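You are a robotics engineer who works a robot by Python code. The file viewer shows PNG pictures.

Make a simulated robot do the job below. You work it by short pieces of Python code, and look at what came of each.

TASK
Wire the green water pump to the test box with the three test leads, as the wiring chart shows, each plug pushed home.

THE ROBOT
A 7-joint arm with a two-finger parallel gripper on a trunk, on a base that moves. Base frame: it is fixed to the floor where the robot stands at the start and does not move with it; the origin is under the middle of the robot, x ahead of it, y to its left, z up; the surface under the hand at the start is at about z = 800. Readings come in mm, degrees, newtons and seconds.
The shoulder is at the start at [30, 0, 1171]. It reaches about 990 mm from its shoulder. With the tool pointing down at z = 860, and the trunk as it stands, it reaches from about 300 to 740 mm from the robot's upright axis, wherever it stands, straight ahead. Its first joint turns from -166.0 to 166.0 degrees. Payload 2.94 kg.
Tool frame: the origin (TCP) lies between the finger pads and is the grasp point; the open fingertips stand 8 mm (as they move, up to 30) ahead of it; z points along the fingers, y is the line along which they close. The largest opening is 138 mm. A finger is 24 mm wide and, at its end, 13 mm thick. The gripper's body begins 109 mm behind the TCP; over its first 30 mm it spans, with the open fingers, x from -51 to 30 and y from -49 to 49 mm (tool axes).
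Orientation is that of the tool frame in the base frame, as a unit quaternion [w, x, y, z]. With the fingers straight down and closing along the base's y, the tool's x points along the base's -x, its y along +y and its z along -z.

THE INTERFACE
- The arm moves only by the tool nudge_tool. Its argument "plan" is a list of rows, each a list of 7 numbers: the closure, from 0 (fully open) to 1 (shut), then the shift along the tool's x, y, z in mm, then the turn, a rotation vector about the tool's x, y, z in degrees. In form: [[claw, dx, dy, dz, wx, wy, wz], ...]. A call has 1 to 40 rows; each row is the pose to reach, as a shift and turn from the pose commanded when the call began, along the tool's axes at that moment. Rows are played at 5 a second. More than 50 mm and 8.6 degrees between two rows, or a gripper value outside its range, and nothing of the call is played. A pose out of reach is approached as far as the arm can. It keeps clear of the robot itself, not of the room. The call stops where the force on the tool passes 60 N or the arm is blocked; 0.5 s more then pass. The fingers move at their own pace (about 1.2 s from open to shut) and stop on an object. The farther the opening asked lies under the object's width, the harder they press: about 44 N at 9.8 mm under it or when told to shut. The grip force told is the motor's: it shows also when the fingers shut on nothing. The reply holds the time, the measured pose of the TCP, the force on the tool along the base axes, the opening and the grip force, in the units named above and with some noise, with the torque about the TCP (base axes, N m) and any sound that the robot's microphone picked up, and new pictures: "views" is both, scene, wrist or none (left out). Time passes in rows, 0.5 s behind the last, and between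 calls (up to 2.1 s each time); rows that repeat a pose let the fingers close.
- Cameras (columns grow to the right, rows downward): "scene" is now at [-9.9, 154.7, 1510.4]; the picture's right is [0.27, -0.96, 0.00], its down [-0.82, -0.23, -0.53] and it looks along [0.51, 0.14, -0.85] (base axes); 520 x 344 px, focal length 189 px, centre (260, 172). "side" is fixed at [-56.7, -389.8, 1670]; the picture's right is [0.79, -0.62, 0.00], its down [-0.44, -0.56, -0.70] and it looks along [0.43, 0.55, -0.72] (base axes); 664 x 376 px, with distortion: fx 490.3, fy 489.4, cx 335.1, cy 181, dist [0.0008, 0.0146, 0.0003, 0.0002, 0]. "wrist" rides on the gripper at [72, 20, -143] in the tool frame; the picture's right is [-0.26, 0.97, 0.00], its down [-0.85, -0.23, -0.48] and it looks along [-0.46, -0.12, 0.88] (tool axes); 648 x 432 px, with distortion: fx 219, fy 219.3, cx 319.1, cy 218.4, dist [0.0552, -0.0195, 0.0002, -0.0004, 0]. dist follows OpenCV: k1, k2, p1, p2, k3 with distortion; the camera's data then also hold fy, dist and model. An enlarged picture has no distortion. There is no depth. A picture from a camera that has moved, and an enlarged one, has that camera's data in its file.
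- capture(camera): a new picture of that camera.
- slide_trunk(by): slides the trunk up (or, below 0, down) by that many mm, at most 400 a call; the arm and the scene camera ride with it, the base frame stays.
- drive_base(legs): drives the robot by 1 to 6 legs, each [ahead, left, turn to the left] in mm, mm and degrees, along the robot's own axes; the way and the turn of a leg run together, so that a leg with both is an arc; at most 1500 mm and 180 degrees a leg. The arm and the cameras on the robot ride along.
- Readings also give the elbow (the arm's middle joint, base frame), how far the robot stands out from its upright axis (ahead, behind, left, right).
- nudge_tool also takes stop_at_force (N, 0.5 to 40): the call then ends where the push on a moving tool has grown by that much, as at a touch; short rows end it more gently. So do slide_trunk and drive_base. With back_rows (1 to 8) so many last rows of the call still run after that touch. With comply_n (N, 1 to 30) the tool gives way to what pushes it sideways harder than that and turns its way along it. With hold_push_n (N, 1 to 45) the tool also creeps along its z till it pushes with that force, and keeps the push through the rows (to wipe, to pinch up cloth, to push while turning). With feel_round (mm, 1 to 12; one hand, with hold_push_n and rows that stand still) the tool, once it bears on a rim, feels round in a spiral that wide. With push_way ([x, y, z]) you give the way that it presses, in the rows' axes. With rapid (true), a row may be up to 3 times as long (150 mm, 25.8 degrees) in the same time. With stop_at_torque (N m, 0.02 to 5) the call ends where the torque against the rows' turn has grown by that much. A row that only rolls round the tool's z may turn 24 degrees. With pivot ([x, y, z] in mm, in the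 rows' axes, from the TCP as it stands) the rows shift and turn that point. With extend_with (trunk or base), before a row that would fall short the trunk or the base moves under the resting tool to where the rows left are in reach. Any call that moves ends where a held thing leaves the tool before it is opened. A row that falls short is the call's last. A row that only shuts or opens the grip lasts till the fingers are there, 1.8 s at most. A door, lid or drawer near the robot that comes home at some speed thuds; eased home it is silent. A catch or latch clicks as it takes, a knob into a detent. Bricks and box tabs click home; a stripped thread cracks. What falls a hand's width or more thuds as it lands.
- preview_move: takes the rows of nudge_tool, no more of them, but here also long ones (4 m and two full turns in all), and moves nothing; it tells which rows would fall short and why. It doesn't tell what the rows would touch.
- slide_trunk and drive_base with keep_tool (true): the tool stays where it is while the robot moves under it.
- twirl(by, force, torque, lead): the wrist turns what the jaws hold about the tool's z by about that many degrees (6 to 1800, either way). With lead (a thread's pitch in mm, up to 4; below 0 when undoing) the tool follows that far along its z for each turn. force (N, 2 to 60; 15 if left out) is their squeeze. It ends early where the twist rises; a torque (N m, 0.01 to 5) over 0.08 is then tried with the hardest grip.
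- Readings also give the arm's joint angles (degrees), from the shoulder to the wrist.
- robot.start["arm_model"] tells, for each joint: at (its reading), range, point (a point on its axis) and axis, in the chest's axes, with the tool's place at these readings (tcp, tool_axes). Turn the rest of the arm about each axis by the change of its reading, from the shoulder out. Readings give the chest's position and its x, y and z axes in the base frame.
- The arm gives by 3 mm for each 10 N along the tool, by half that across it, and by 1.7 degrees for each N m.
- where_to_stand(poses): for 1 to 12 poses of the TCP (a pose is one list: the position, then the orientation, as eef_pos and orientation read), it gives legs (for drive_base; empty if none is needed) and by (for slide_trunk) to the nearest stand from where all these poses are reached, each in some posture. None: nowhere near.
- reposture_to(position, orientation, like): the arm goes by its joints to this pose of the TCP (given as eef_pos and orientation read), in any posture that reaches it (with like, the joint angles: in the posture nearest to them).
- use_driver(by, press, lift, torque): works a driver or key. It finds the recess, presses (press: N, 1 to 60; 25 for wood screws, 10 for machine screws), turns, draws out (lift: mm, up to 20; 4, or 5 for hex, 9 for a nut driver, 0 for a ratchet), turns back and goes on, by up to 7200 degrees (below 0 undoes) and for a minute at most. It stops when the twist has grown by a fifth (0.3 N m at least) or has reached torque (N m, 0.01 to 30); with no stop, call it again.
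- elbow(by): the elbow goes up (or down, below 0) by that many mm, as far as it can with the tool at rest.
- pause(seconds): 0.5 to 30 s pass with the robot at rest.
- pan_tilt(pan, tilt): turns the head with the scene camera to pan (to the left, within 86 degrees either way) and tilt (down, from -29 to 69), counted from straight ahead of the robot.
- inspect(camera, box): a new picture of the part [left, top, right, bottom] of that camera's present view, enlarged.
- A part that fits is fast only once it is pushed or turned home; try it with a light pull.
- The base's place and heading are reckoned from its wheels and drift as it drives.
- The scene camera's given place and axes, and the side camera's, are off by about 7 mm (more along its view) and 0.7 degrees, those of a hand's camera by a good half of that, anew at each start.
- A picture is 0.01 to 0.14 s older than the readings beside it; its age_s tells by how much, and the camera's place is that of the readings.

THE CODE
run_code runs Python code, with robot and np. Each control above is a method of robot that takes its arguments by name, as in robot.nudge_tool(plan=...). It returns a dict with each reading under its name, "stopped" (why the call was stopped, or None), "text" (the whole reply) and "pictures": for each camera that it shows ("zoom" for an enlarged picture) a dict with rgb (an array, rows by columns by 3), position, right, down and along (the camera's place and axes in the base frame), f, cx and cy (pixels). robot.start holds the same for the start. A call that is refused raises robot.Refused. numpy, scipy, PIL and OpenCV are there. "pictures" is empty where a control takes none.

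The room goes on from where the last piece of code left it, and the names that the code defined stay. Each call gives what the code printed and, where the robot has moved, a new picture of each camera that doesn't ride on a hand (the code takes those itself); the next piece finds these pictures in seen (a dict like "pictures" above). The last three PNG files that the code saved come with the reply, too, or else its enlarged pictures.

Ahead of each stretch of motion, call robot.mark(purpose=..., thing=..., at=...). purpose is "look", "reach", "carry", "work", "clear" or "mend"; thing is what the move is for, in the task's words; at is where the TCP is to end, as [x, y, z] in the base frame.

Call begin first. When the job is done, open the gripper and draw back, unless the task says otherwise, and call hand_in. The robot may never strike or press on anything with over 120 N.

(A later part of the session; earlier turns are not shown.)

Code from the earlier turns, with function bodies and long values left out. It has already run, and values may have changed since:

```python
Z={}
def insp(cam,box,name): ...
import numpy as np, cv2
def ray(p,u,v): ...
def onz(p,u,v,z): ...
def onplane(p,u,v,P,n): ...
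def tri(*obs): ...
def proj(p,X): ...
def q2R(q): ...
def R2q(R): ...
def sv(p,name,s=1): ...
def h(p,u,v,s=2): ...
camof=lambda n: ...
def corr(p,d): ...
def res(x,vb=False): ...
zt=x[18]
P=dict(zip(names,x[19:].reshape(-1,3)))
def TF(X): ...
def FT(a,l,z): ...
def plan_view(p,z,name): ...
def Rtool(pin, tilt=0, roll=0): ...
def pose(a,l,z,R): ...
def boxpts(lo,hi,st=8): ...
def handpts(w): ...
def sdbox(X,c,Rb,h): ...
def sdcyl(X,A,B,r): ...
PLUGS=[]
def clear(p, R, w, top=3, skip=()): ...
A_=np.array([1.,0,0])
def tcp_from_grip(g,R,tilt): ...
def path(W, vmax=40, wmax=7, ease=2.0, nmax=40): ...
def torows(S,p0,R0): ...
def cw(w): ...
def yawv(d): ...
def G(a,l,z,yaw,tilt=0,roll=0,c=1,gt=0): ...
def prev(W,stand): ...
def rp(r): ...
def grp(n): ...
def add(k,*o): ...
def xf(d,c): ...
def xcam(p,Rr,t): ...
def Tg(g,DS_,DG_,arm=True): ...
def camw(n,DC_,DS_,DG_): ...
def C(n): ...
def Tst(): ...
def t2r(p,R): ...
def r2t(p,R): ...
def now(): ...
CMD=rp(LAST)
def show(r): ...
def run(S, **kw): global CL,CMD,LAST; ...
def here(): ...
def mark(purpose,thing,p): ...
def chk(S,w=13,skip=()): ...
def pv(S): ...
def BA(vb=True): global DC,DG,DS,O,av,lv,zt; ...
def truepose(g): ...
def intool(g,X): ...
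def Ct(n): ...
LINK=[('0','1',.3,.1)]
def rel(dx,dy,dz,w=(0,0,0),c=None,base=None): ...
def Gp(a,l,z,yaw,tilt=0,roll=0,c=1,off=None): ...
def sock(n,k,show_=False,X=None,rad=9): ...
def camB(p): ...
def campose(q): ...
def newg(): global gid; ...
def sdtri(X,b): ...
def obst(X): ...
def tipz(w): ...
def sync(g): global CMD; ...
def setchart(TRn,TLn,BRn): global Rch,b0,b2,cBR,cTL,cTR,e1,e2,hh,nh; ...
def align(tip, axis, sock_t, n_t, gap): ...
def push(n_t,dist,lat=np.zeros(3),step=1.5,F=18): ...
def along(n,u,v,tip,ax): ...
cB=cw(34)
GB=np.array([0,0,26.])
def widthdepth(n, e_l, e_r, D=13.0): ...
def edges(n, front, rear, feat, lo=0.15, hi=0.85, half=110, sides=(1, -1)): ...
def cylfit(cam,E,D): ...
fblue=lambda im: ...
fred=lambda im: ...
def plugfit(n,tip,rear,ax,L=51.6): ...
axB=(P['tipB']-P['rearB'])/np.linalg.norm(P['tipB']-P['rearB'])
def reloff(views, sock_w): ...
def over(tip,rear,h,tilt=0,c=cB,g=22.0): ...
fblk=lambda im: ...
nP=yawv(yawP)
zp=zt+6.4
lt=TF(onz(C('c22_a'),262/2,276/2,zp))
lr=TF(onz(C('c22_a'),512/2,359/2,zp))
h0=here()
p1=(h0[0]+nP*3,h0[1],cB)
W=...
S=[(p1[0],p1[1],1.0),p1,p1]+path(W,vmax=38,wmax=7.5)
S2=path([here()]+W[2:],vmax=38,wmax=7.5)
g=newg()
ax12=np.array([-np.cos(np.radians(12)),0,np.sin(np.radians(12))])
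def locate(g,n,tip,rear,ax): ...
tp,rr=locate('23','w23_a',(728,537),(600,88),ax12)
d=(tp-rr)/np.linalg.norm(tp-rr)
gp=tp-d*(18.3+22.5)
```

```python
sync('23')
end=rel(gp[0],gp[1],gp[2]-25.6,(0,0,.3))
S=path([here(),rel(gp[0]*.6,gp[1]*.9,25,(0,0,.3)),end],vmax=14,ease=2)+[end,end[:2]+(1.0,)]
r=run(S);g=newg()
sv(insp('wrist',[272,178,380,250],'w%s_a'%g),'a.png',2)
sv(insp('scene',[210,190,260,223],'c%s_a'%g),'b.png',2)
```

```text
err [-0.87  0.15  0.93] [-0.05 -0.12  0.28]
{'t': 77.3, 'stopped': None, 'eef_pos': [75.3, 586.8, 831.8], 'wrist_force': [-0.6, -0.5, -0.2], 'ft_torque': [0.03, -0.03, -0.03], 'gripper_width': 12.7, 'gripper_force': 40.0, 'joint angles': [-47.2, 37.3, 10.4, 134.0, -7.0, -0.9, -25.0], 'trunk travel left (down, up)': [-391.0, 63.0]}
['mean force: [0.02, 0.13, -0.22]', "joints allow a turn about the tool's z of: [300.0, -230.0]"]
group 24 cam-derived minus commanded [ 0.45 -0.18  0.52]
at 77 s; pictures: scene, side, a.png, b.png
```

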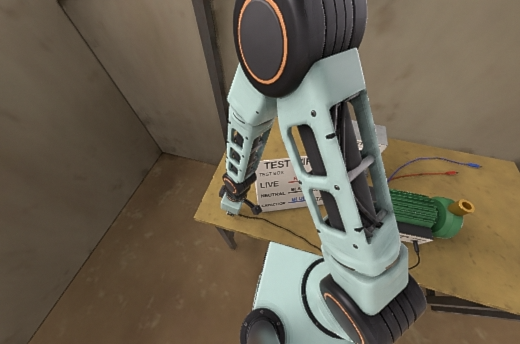

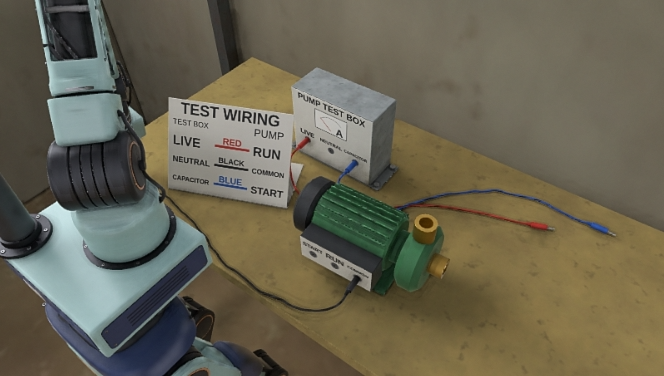

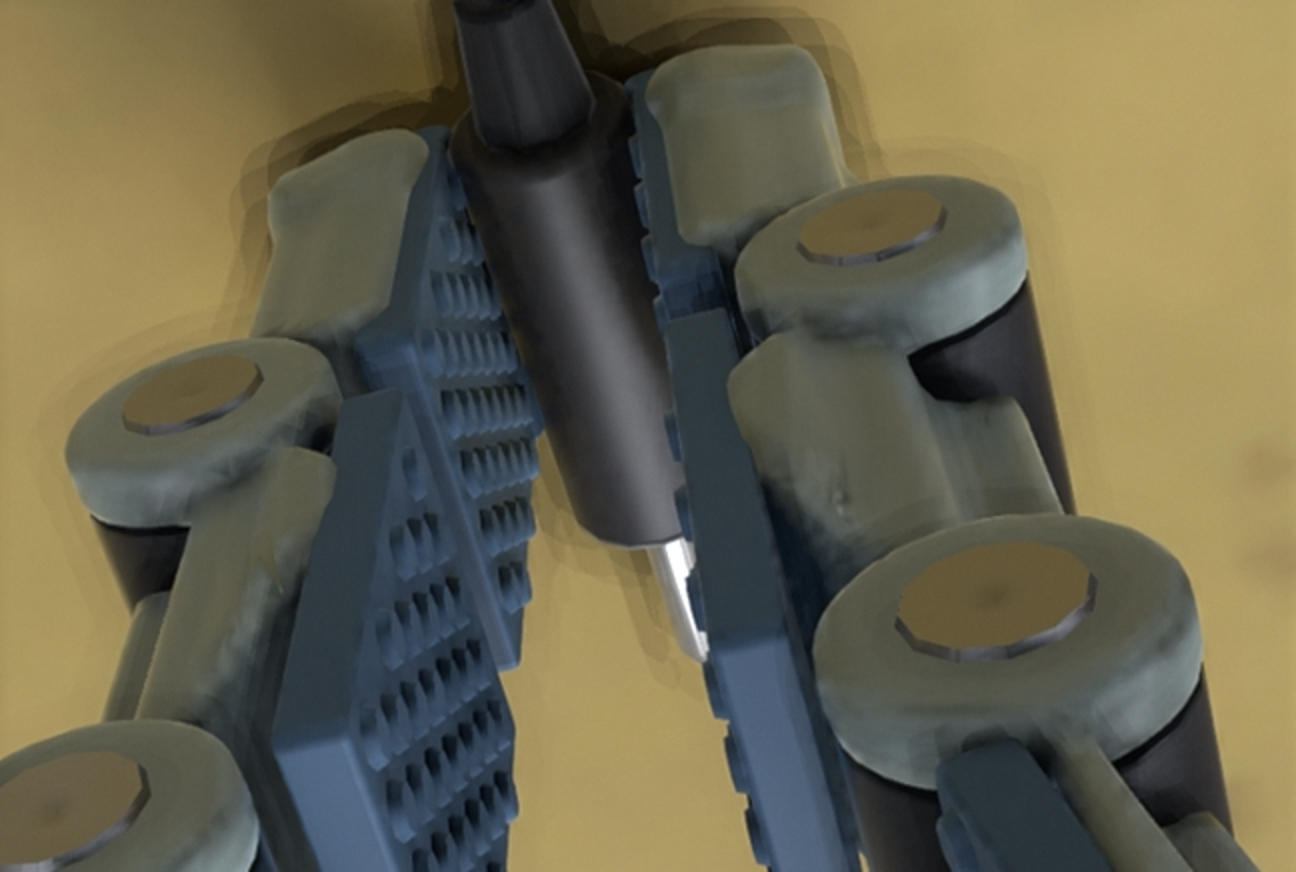

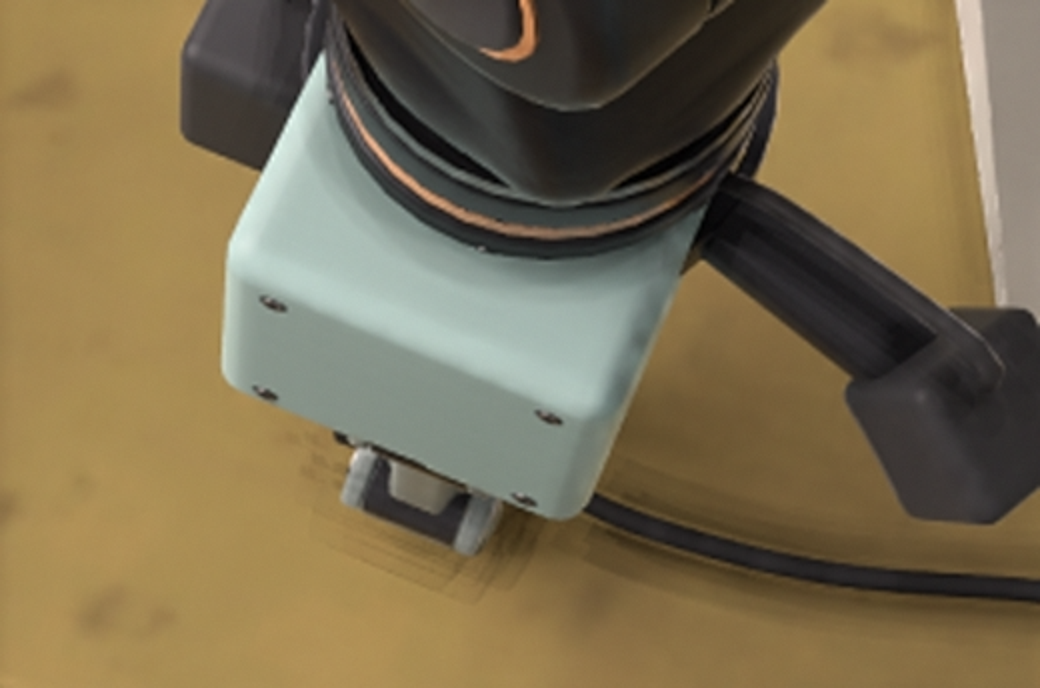

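```python
TN,RN=plugfit('w24_a',(703,661),(542,126),ax12,51.9);print(TN,RN)
W=[here(),Gp(-305,352,60,84,9,off=GB),Gp(-262,265,135,72,4,off=GB),Gp(-212,140,180,52,2,2,off=GB),Gp(-180,10,190,27,4,6,off=GB),Gp(-132,-36,168,8,9,10,off=GB),Gp(-76,-15,108,0,12,12,off=GB),Gp(-8.5,0,59.3,0,12,12,off=TN)]
S=path(W,vmax=30);chk(S[1:],skip=('table',));pv(S)
print([clear(p,R,13,1,('table',))[0] for p,R,c in S[-8:]]);print(clear(*Gp(18.3,0,59.3,0,12,12,off=TN)[:2],34,5))
```

```text
[-39.55  -0.55  35.1 ] [11.22  0.19 24.4 ]
25 rows; least clearance [((18.9, 'fing', 'chart'), 4), ((19.8, 'fing', 'chart'), 24), ((19.9, 'fing', 'chart'), 23)]
every row is in reach
[(43.3, 'fing', 'pump'), (31.7, 'fing', 'pump'), (28.4, 'fing', 'pump'), (31.2, 'fing', 'pump'), (23.6, 'fing', 'chart'), (25.1, 'fing', 'chart'), (19.9, 'fing', 'chart'), (19.8, 'fing', 'chart')]
[(0.5, 'body', 'box'), (9.9, 'fing', 'box'), (23.0, 'body', 'chart'), (23.0, 'fing', 'plugs'), (33.4, 'fing', 'chart')]
at 77 s; pictures: scene, side
```

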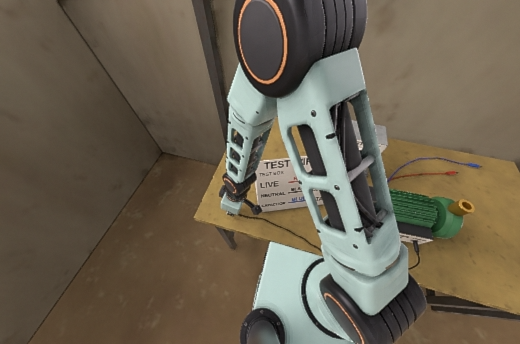

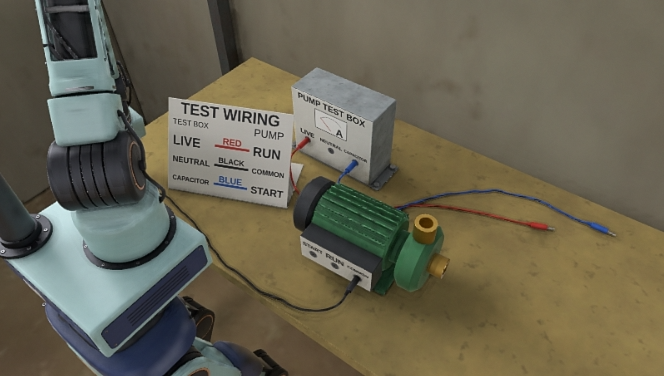

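```python
W=[here(),Gp(-312,352,60,84,8,off=GB),Gp(-280,265,135,72,2,-2,off=GB),Gp(-222,140,180,52,0,0,off=GB),Gp(-184,10,190,27,4,6,off=GB),Gp(-132,-36,170,8,9,11,off=GB),Gp(-76,-17,110,0,12,14,off=GB),Gp(-8.5,0,59.3,0,12,14,off=TN)]
S=path(W,vmax=30);chk(S[1:],skip=('table',))
pr=robot.preview_move(plan=torows([t2r(p,R)+(c,) for p,R,c in S],*CMD))['text'];print(pr)
if 'every row' in pr:
    mark('carry','black test lead',S[-1][0]);r=run(S);g=newg()
    sv(Z['W'+g],'a.png',2)
    sv(insp('wrist',[272,178,380,250],'w%s_a'%g),'b.png',2)
    sv(insp('scene',[315,145,365,178],'c%s_a'%g),'c.png',2)
```

```text
25 rows; least clearance [((22.4, 'fing', 'chart'), 24), ((23.1, 'fing', 'chart'), 23), ((26.3, 'fing', 'chart'), 21)]
every row is in reach
err [-0.17  2.3  -0.11] [0.14 0.05 0.35]
{'t': 82.9, 'stopped': None, 'eef_pos': [433.6, 294.8, 883.8], 'wrist_force': [0.5, -0.3, -0.2], 'ft_torque': [0.02, -0.01, 0.01], 'gripper_width': 12.7, 'gripper_force': 44.3, 'joint angles': [5.8, 35.2, -11.5, 121.1, 57.5, 27.8, -66.3], 'trunk travel left (down, up)': [-391.0, 63.0]}
["joints allow a turn about the tool's z of: [250.0, -210.0]"]
group 25 cam-derived minus commanded [ 0.24  1.   -1.08]
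at 83 s; pictures: scene, side, a.png, b.png, c.png
```

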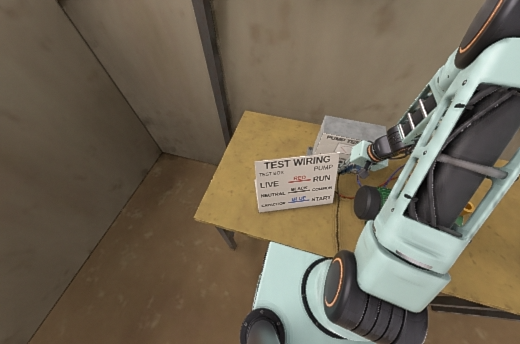

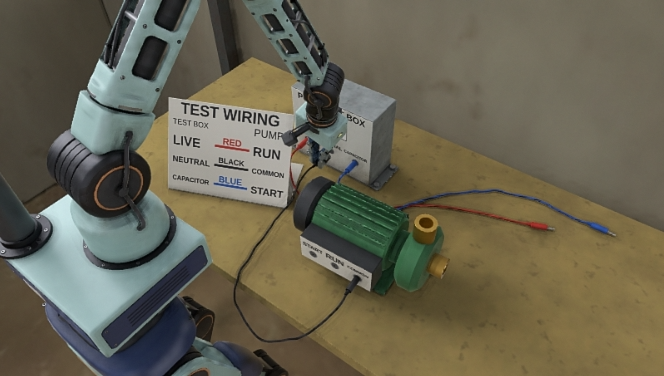

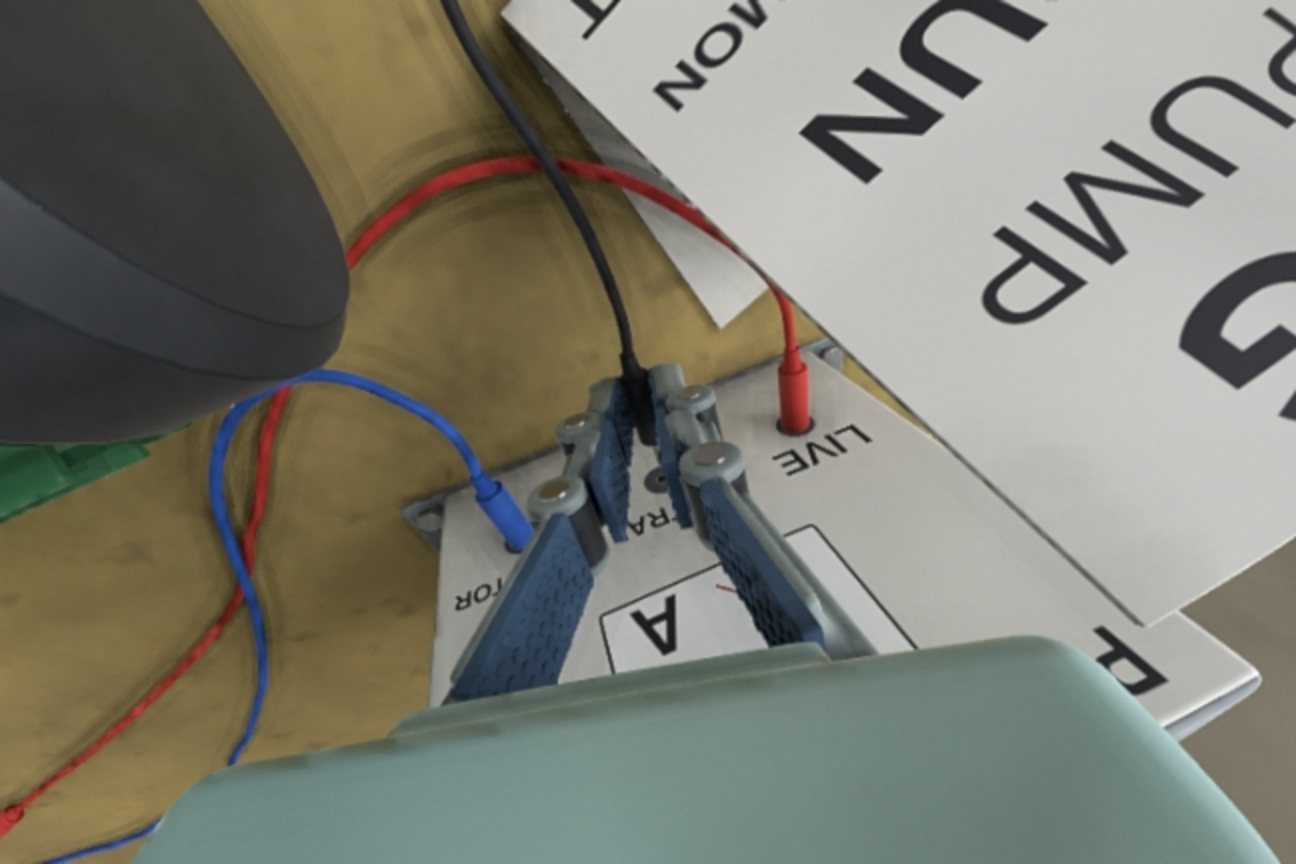

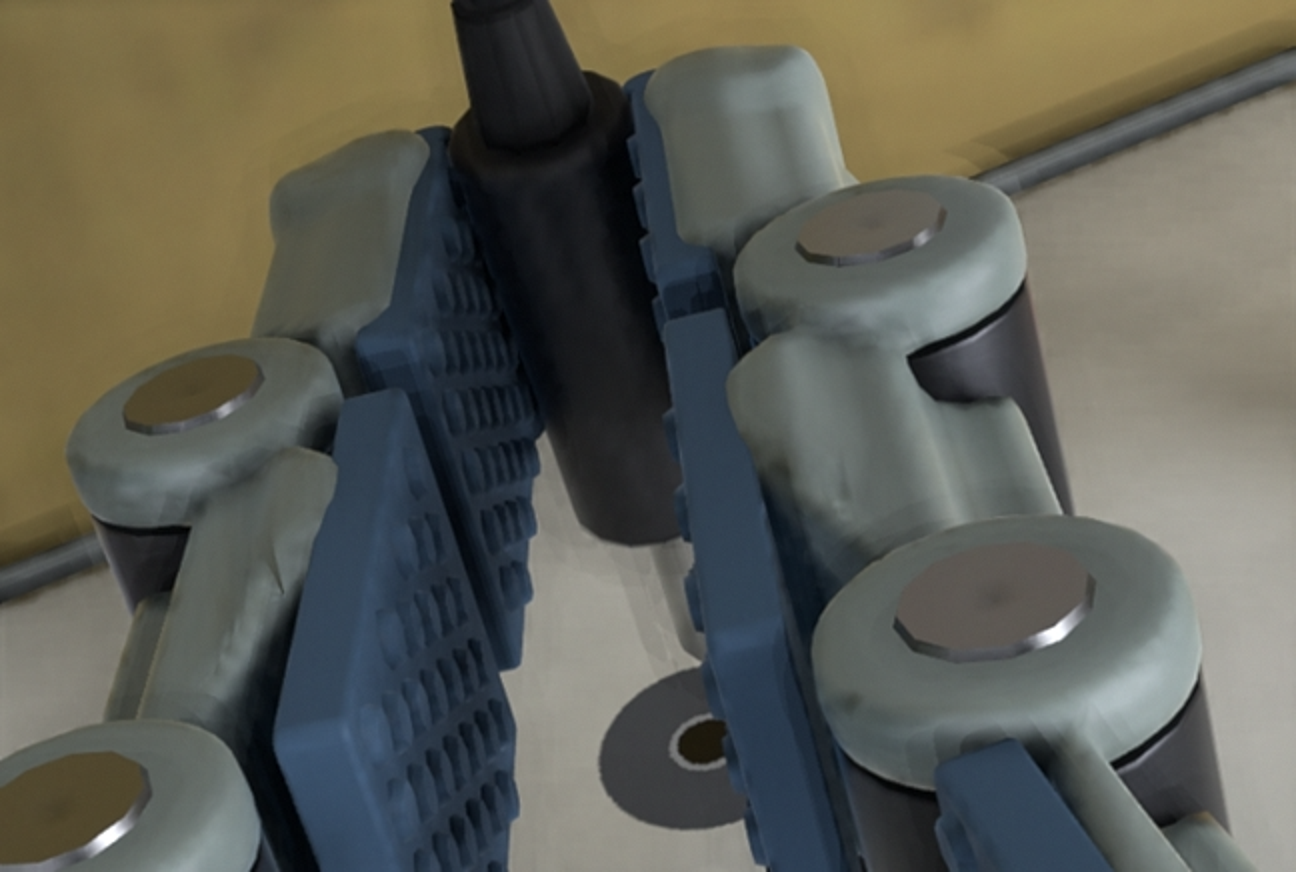

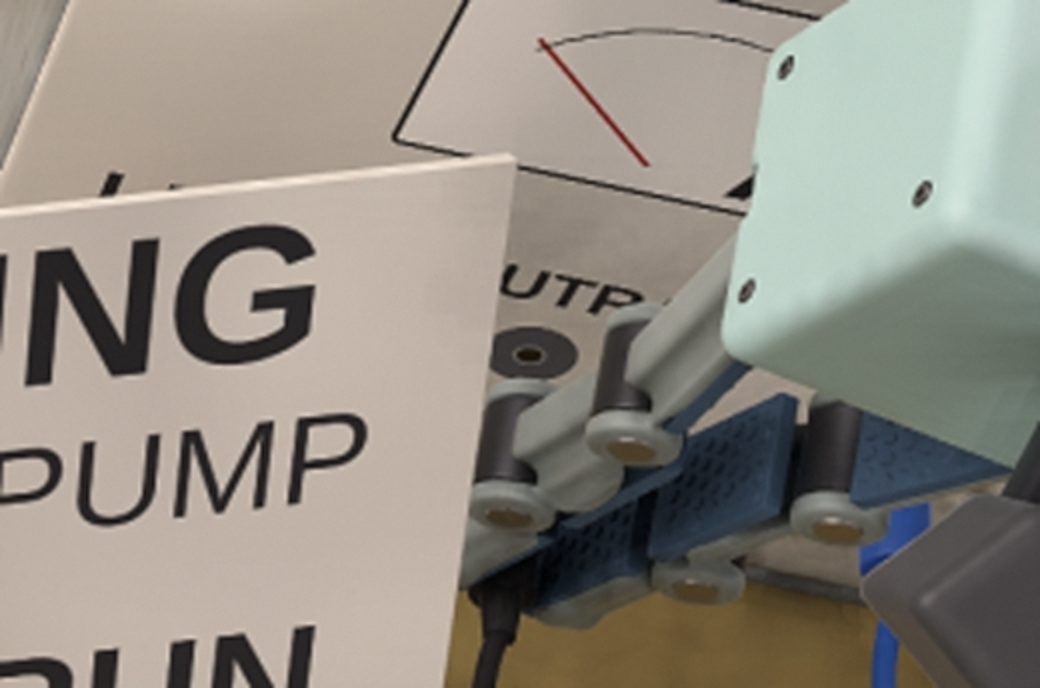

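```python
sv(insp('wrist',[280,225,442,333],'w25_b'),'a.png',2)
sv(insp('side',[270,120,380,182],'s25_a'),'b.png',2)
```

```text
at 83 s; pictures: a.png, b.png
```

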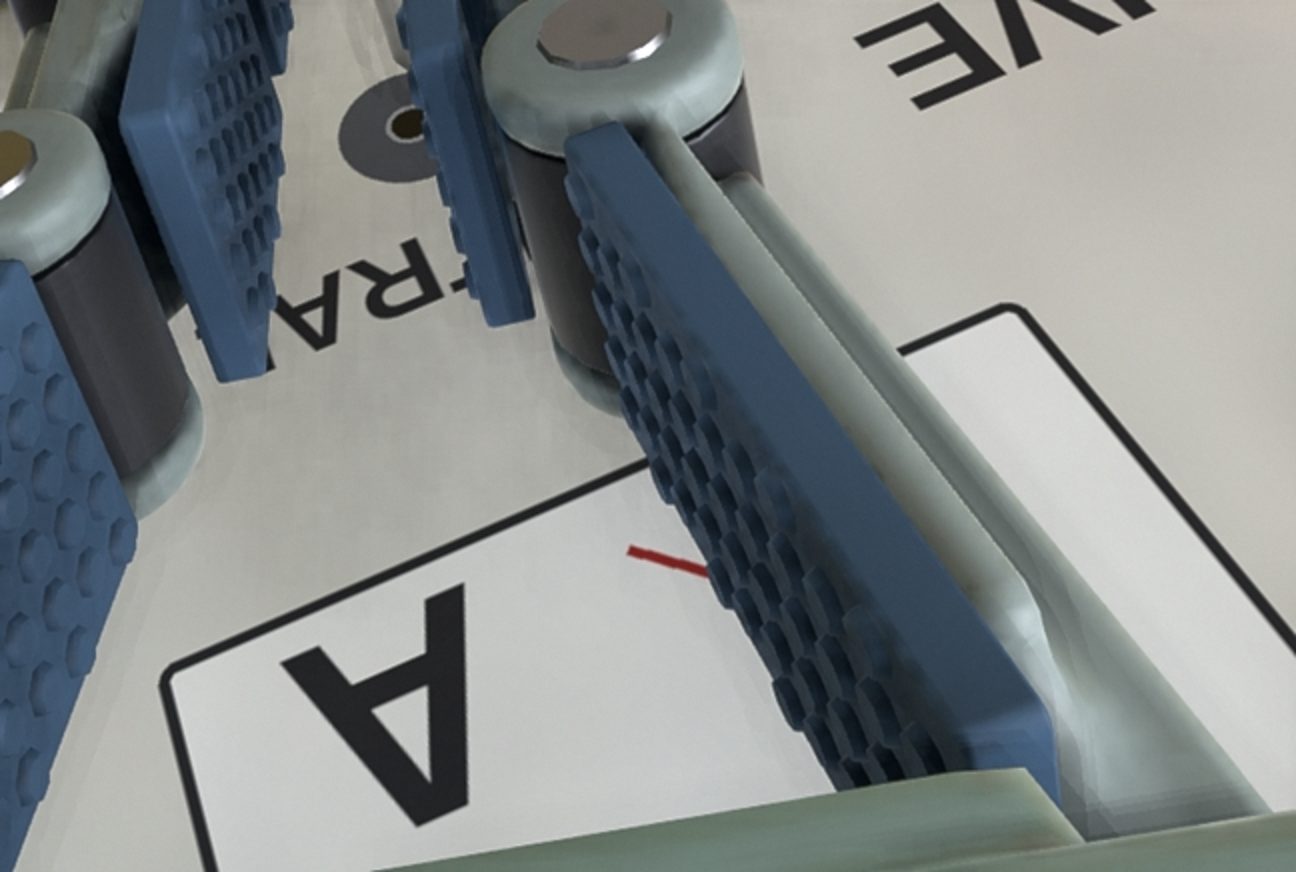

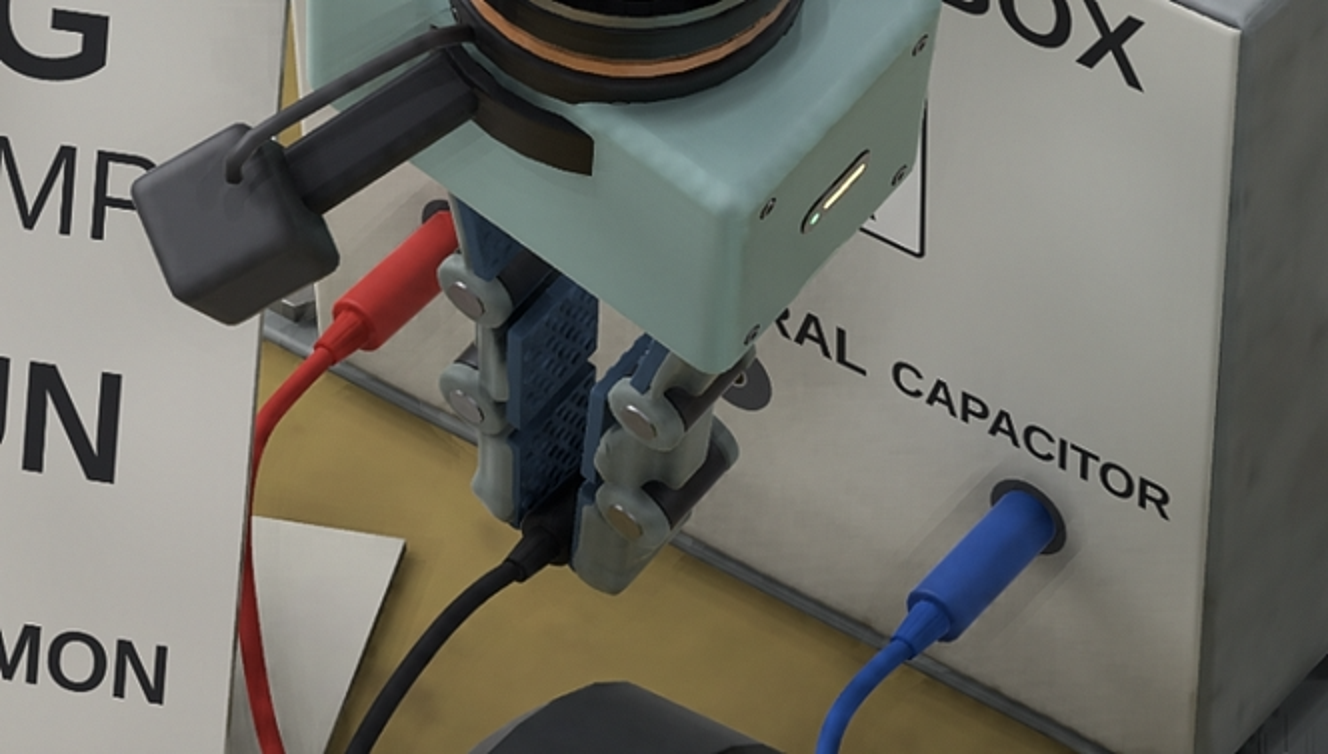

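```python
add('NEU',('w25_a',704,742,2),('c25_a',528.5,355,2));add('metBR',('w25_b',164,673,2),('s25_a',923,257,2))
add('metBL',('w25_b',1013,304,2),('s5_a',489,263,2),('c25_a',394,139,2),('w4_b',744,414,2));P['metBL']=FT(0,46,115)
for k,a,b in(('q1',(509,517),(466,407)),('q1b',(630,449),(466,298)),('q2',(692,587),(624,520)),('q2b',(832,528),(639,422))): add(k,('c25_a',)+a+(2,),('s25_a',)+b+(2,))
BA()
TN,RN=plugfit('w25_a',(704,658),(541,124),np.array([-np.cos(np.radians(12.3)),0,np.sin(np.radians(12.3))]),51.9)
print(TN,RN,'blue was',P['tipB'],plugfit('w13_a',(702,653),(539,121),axB,51.9),intool('25',P['NEU']))
axN=np.array([-np.cos(np.radians(12.3)),-.007,np.sin(np.radians(12.3))])
sync('25');tg=align(TN,axN,TF(P['NEU']),A_,2.2)
```

```text
boxBR c_box [-1.26  0.02]
boxBR w1_a [-1.36  0.24]
metBR c1_box [-1.24 -0.15]
pTR s_pump [-0.92 -0.84]
tabBR c_hand [1.17 1.86]
tabBR W0 [1.17 0.65]
cost 37.1 zt 799.3 {'scene': array([-5.9 , -4.05, -2.05,  0.61, -0.11, -0.24]), 'side': array([ 0.93,  1.72, -0.37, -0.11,  0.09,  0.37]), 'wrist': array([-1.57, -0.03,  0.73, -0.2 ,  0.02, -0.08])} {1: array([-0.49,  2.88,  0.16,  0.02, -0.01, -0.61])} yaw 15.569967090122326
16 [0. 0. 0. 0. 0. 0.]
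17 [-0.45 -0.01  0.8  -0.01  0.03  0.04]
18 [-0.18 -0.24  0.64 -0.01  0.03  0.04]
19 [ 0.53  0.42 -0.85  0.01 -0.06  0.1 ]
25 [-0.07  0.72  0.24  0.16 -0.12 -0.11]
[-39.16  -0.38  34.86] [11.56  0.23 23.87] blue was [-38.77  -0.43  34.99] (array([-38.91,  -0.51,  35.37]), array([11.76,  0.09, 24.14])) [-47.48  -2.29  35.58]
turn [ 0.   -0.36  0.09] tip-socket now [-8.3   2.08 -0.52]
at 83 s; pictures: none, as the robot has not moved
```

```python
TN=TN+[.14,.08,-.3];tg=align(TN,axN,TF(P['NEU']),A_,2.2)
S=path([here(),tg],vmax=3,ease=1)+[tg]
mark('work','black test lead',tg[0]+A_*20);r=run(S);g=newg()
sv(insp('wrist',[272,178,380,250],'w%s_a'%g),'a.png',2)
sv(insp('scene',[315,145,365,178],'c%s_a'%g),'b.png',2)
sv(insp('side',[270,120,380,182],'s%s_a'%g),'c.png',2)
```

```text
turn [ 0.   -0.36  0.09] tip-socket now [-8.5   2.09 -0.25]
err [-0.35 -0.15  2.07] [-0.    0.03 -0.01]
{'t': 83.9, 'stopped': None, 'eef_pos': [440.1, 293.7, 885.1], 'wrist_force': [-0.2, -0.7, 0.4], 'ft_torque': [-0.05, 0.0, -0.03], 'gripper_width': 12.7, 'gripper_force': 44.2, 'joint angles': [6.3, 35.7, -11.3, 120.2, 57.6, 28.0, -66.7], 'trunk travel left (down, up)': [-391.0, 63.0]}
["joints allow a turn about the tool's z of: [250.0, -210.0]"]
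group 26 cam-derived minus commanded [-1.46  0.15  0.05]
at 84 s; pictures: scene, side, a.png, b.png, c.png
```

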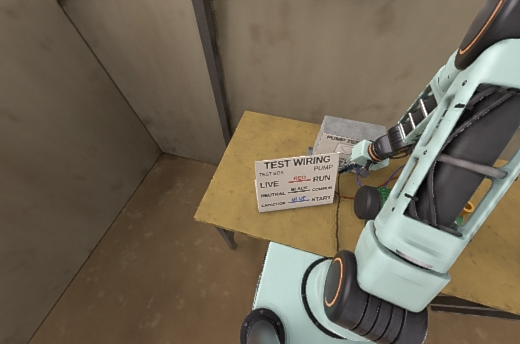

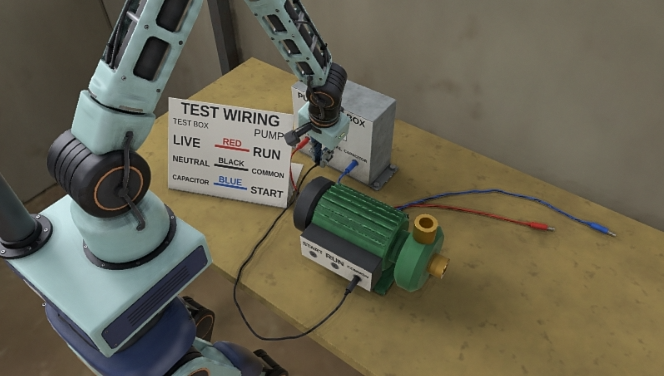

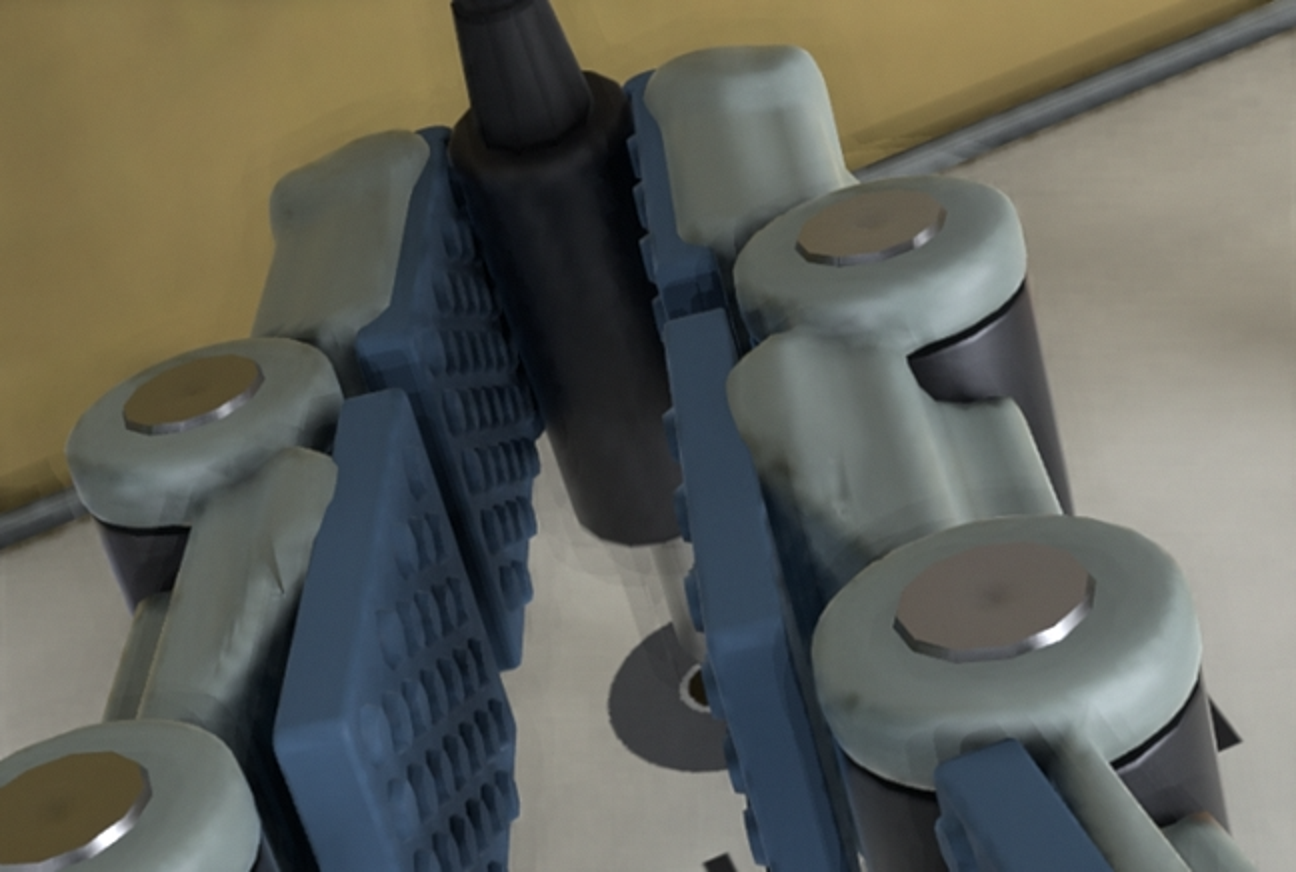

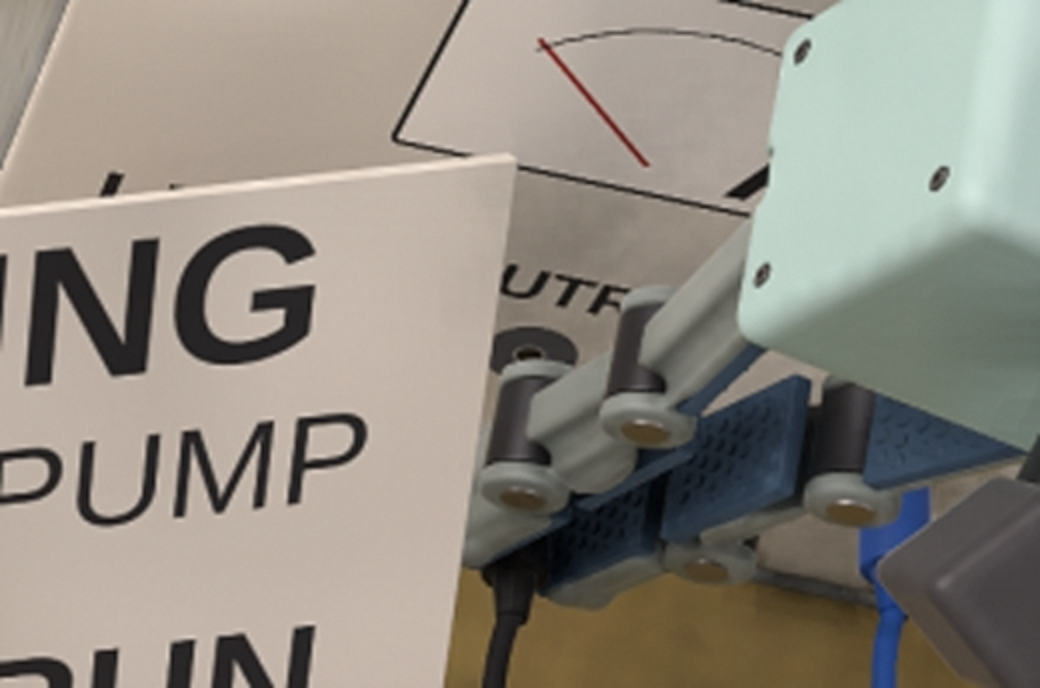

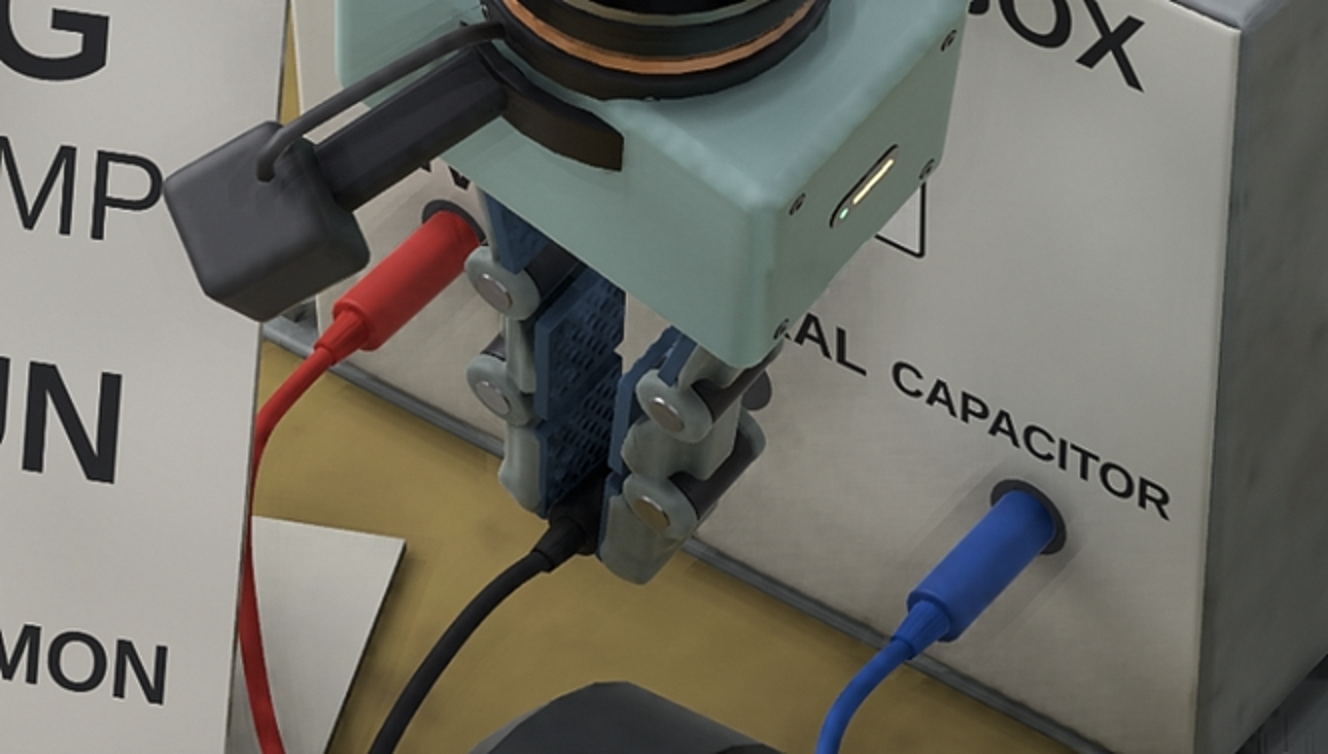

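```python
add('NEU',('w26_a',715,685,2))
for k,a,b in(('q1',(522,499),(493,397)),('q1b',(645,432),(494,290)),('q2',(706,570),(650,511)),('q2b',(847,511),(666,413))): add(k,('c26_a',)+a+(2,),('s26_a',)+b+(2,))
LINK.append(('25','26',1.2,.12));BA(False);sync('26')
p,R,_=here();e=p+R@TN-TF(P['NEU']);print(e)
if np.hypot(e[1],e[2])<1.3:
    r=push(A_,-e[0]+27,lat=-np.array([0,e[1],e[2]]),step=2.0,F=22)
    g=newg()
    sv(insp('wrist',[272,178,380,250],'w%s_a'%g),'a.png',2)
    sv(insp('side',[270,120,380,182],'s%s_a'%g),'b.png',2)
```

```text
[-3.13 -0.1  -0.12]
err [-7.79 -3.91  2.93] [-0.19  1.    0.16]
{'t': 87.7, 'stopped': None, 'eef_pos': [460.6, 298.1, 885.9], 'wrist_force': [-15.8, -5.1, 2.4], 'ft_torque': [-0.11, 0.29, 0.06], 'gripper_width': 12.7, 'gripper_force': 43.3, 'joint angles': [4.0, 38.2, -13.4, 114.8, 53.7, 31.5, -60.8], 'trunk travel left (down, up)': [-391.0, 63.0]}
['mean force: [-15.66, -4.44, 3.44]', "joints allow a turn about the tool's z of: [240.0, -210.0]", 'heard: snap']
moved [20.93 -1.27  0.8 ] force [-16.28  -0.07   3.44]
group 27 cam-derived minus commanded [-7.63 -2.43  0.25]
at 88 s; pictures: scene, side, a.png, b.png
```

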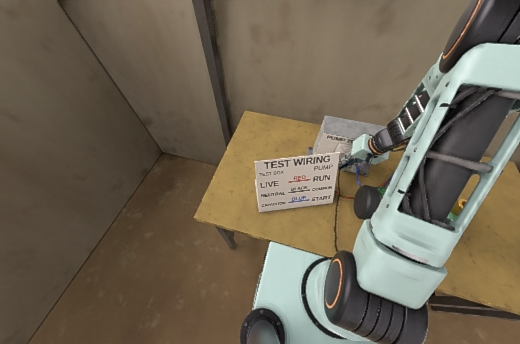

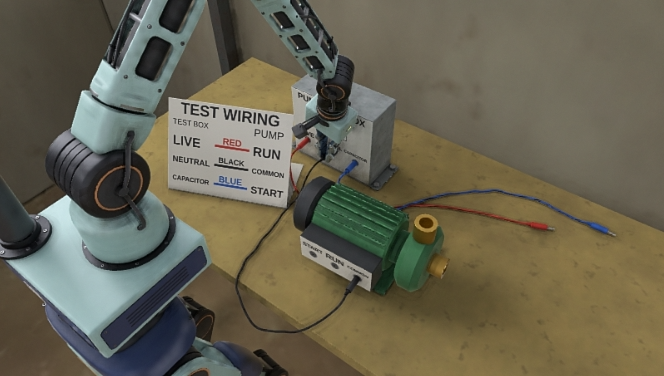

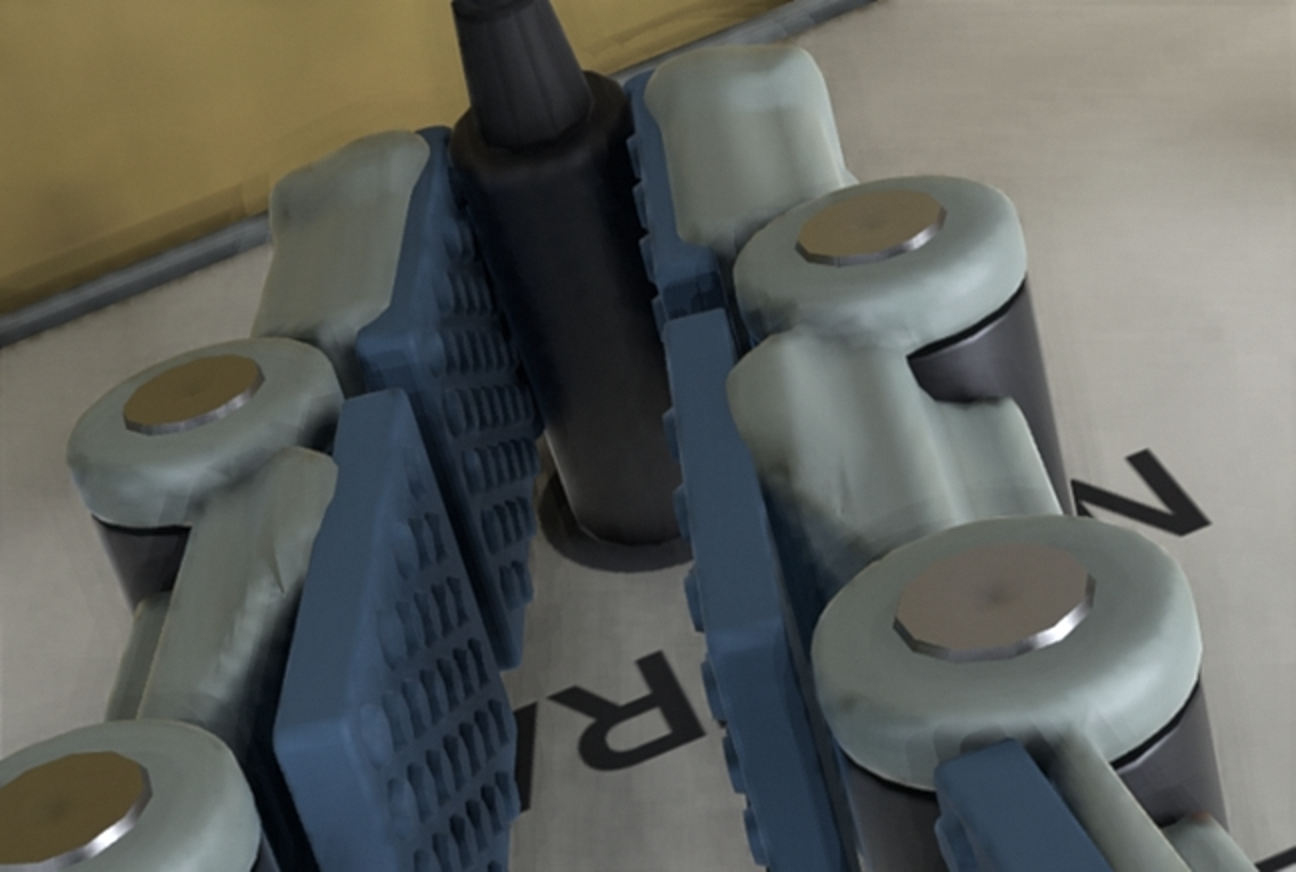

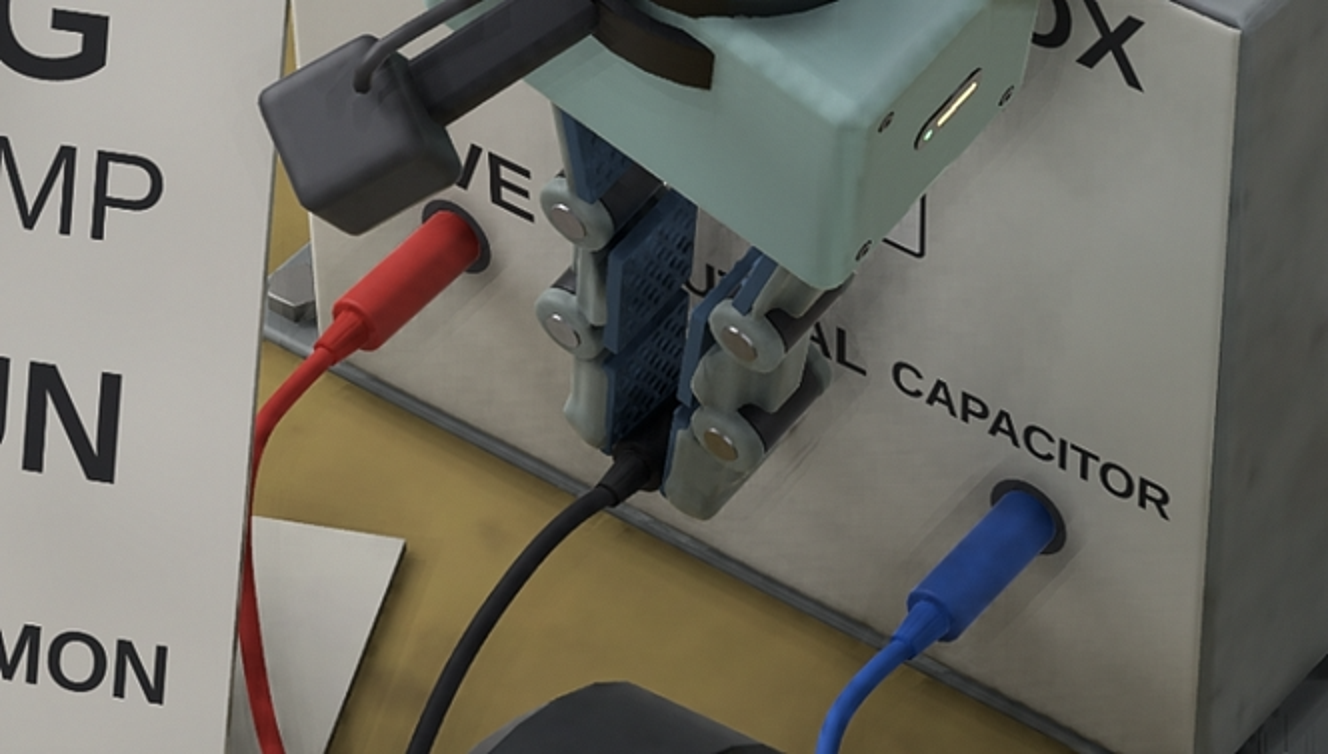

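```python
r=push(A_,-11.5,step=2.5,F=None);g=newg()
sv(insp('side',[500,190,640,269],'s%s_a'%g),'a.png',2)
sv(insp('side',[100,215,385,376],'s%s_b'%g),'b.png',2)
Z['W%s'%g]=robot.capture(camera='wrist')['pictures']['wrist'];sv(Z['W%s'%g],'c.png',2)
```

```text
err [ 2.76 -0.61  2.42] [-0.03 -0.   -0.08]
{'t': 89.2, 'stopped': None, 'eef_pos': [460.1, 298.2, 885.4], 'wrist_force': [2.8, 1.5, -1.1], 'ft_torque': [0.04, 0.0, 0.02], 'gripper_width': 12.7, 'gripper_force': 43.8, 'joint angles': [4.1, 37.5, -13.4, 116.4, 56.9, 30.1, -64.2], 'trunk travel left (down, up)': [-391.0, 63.0]}
['mean force: [3.34, 2.09, -0.74]', "joints allow a turn about the tool's z of: [250.0, -210.0]"]
moved [-0.45  0.23 -0.5 ] force [ 3.78  1.12 -0.74]
group 28 cam-derived minus commanded [2.32 0.83 0.32]
at 89 s; pictures: scene, side, a.png, b.png, c.png
```

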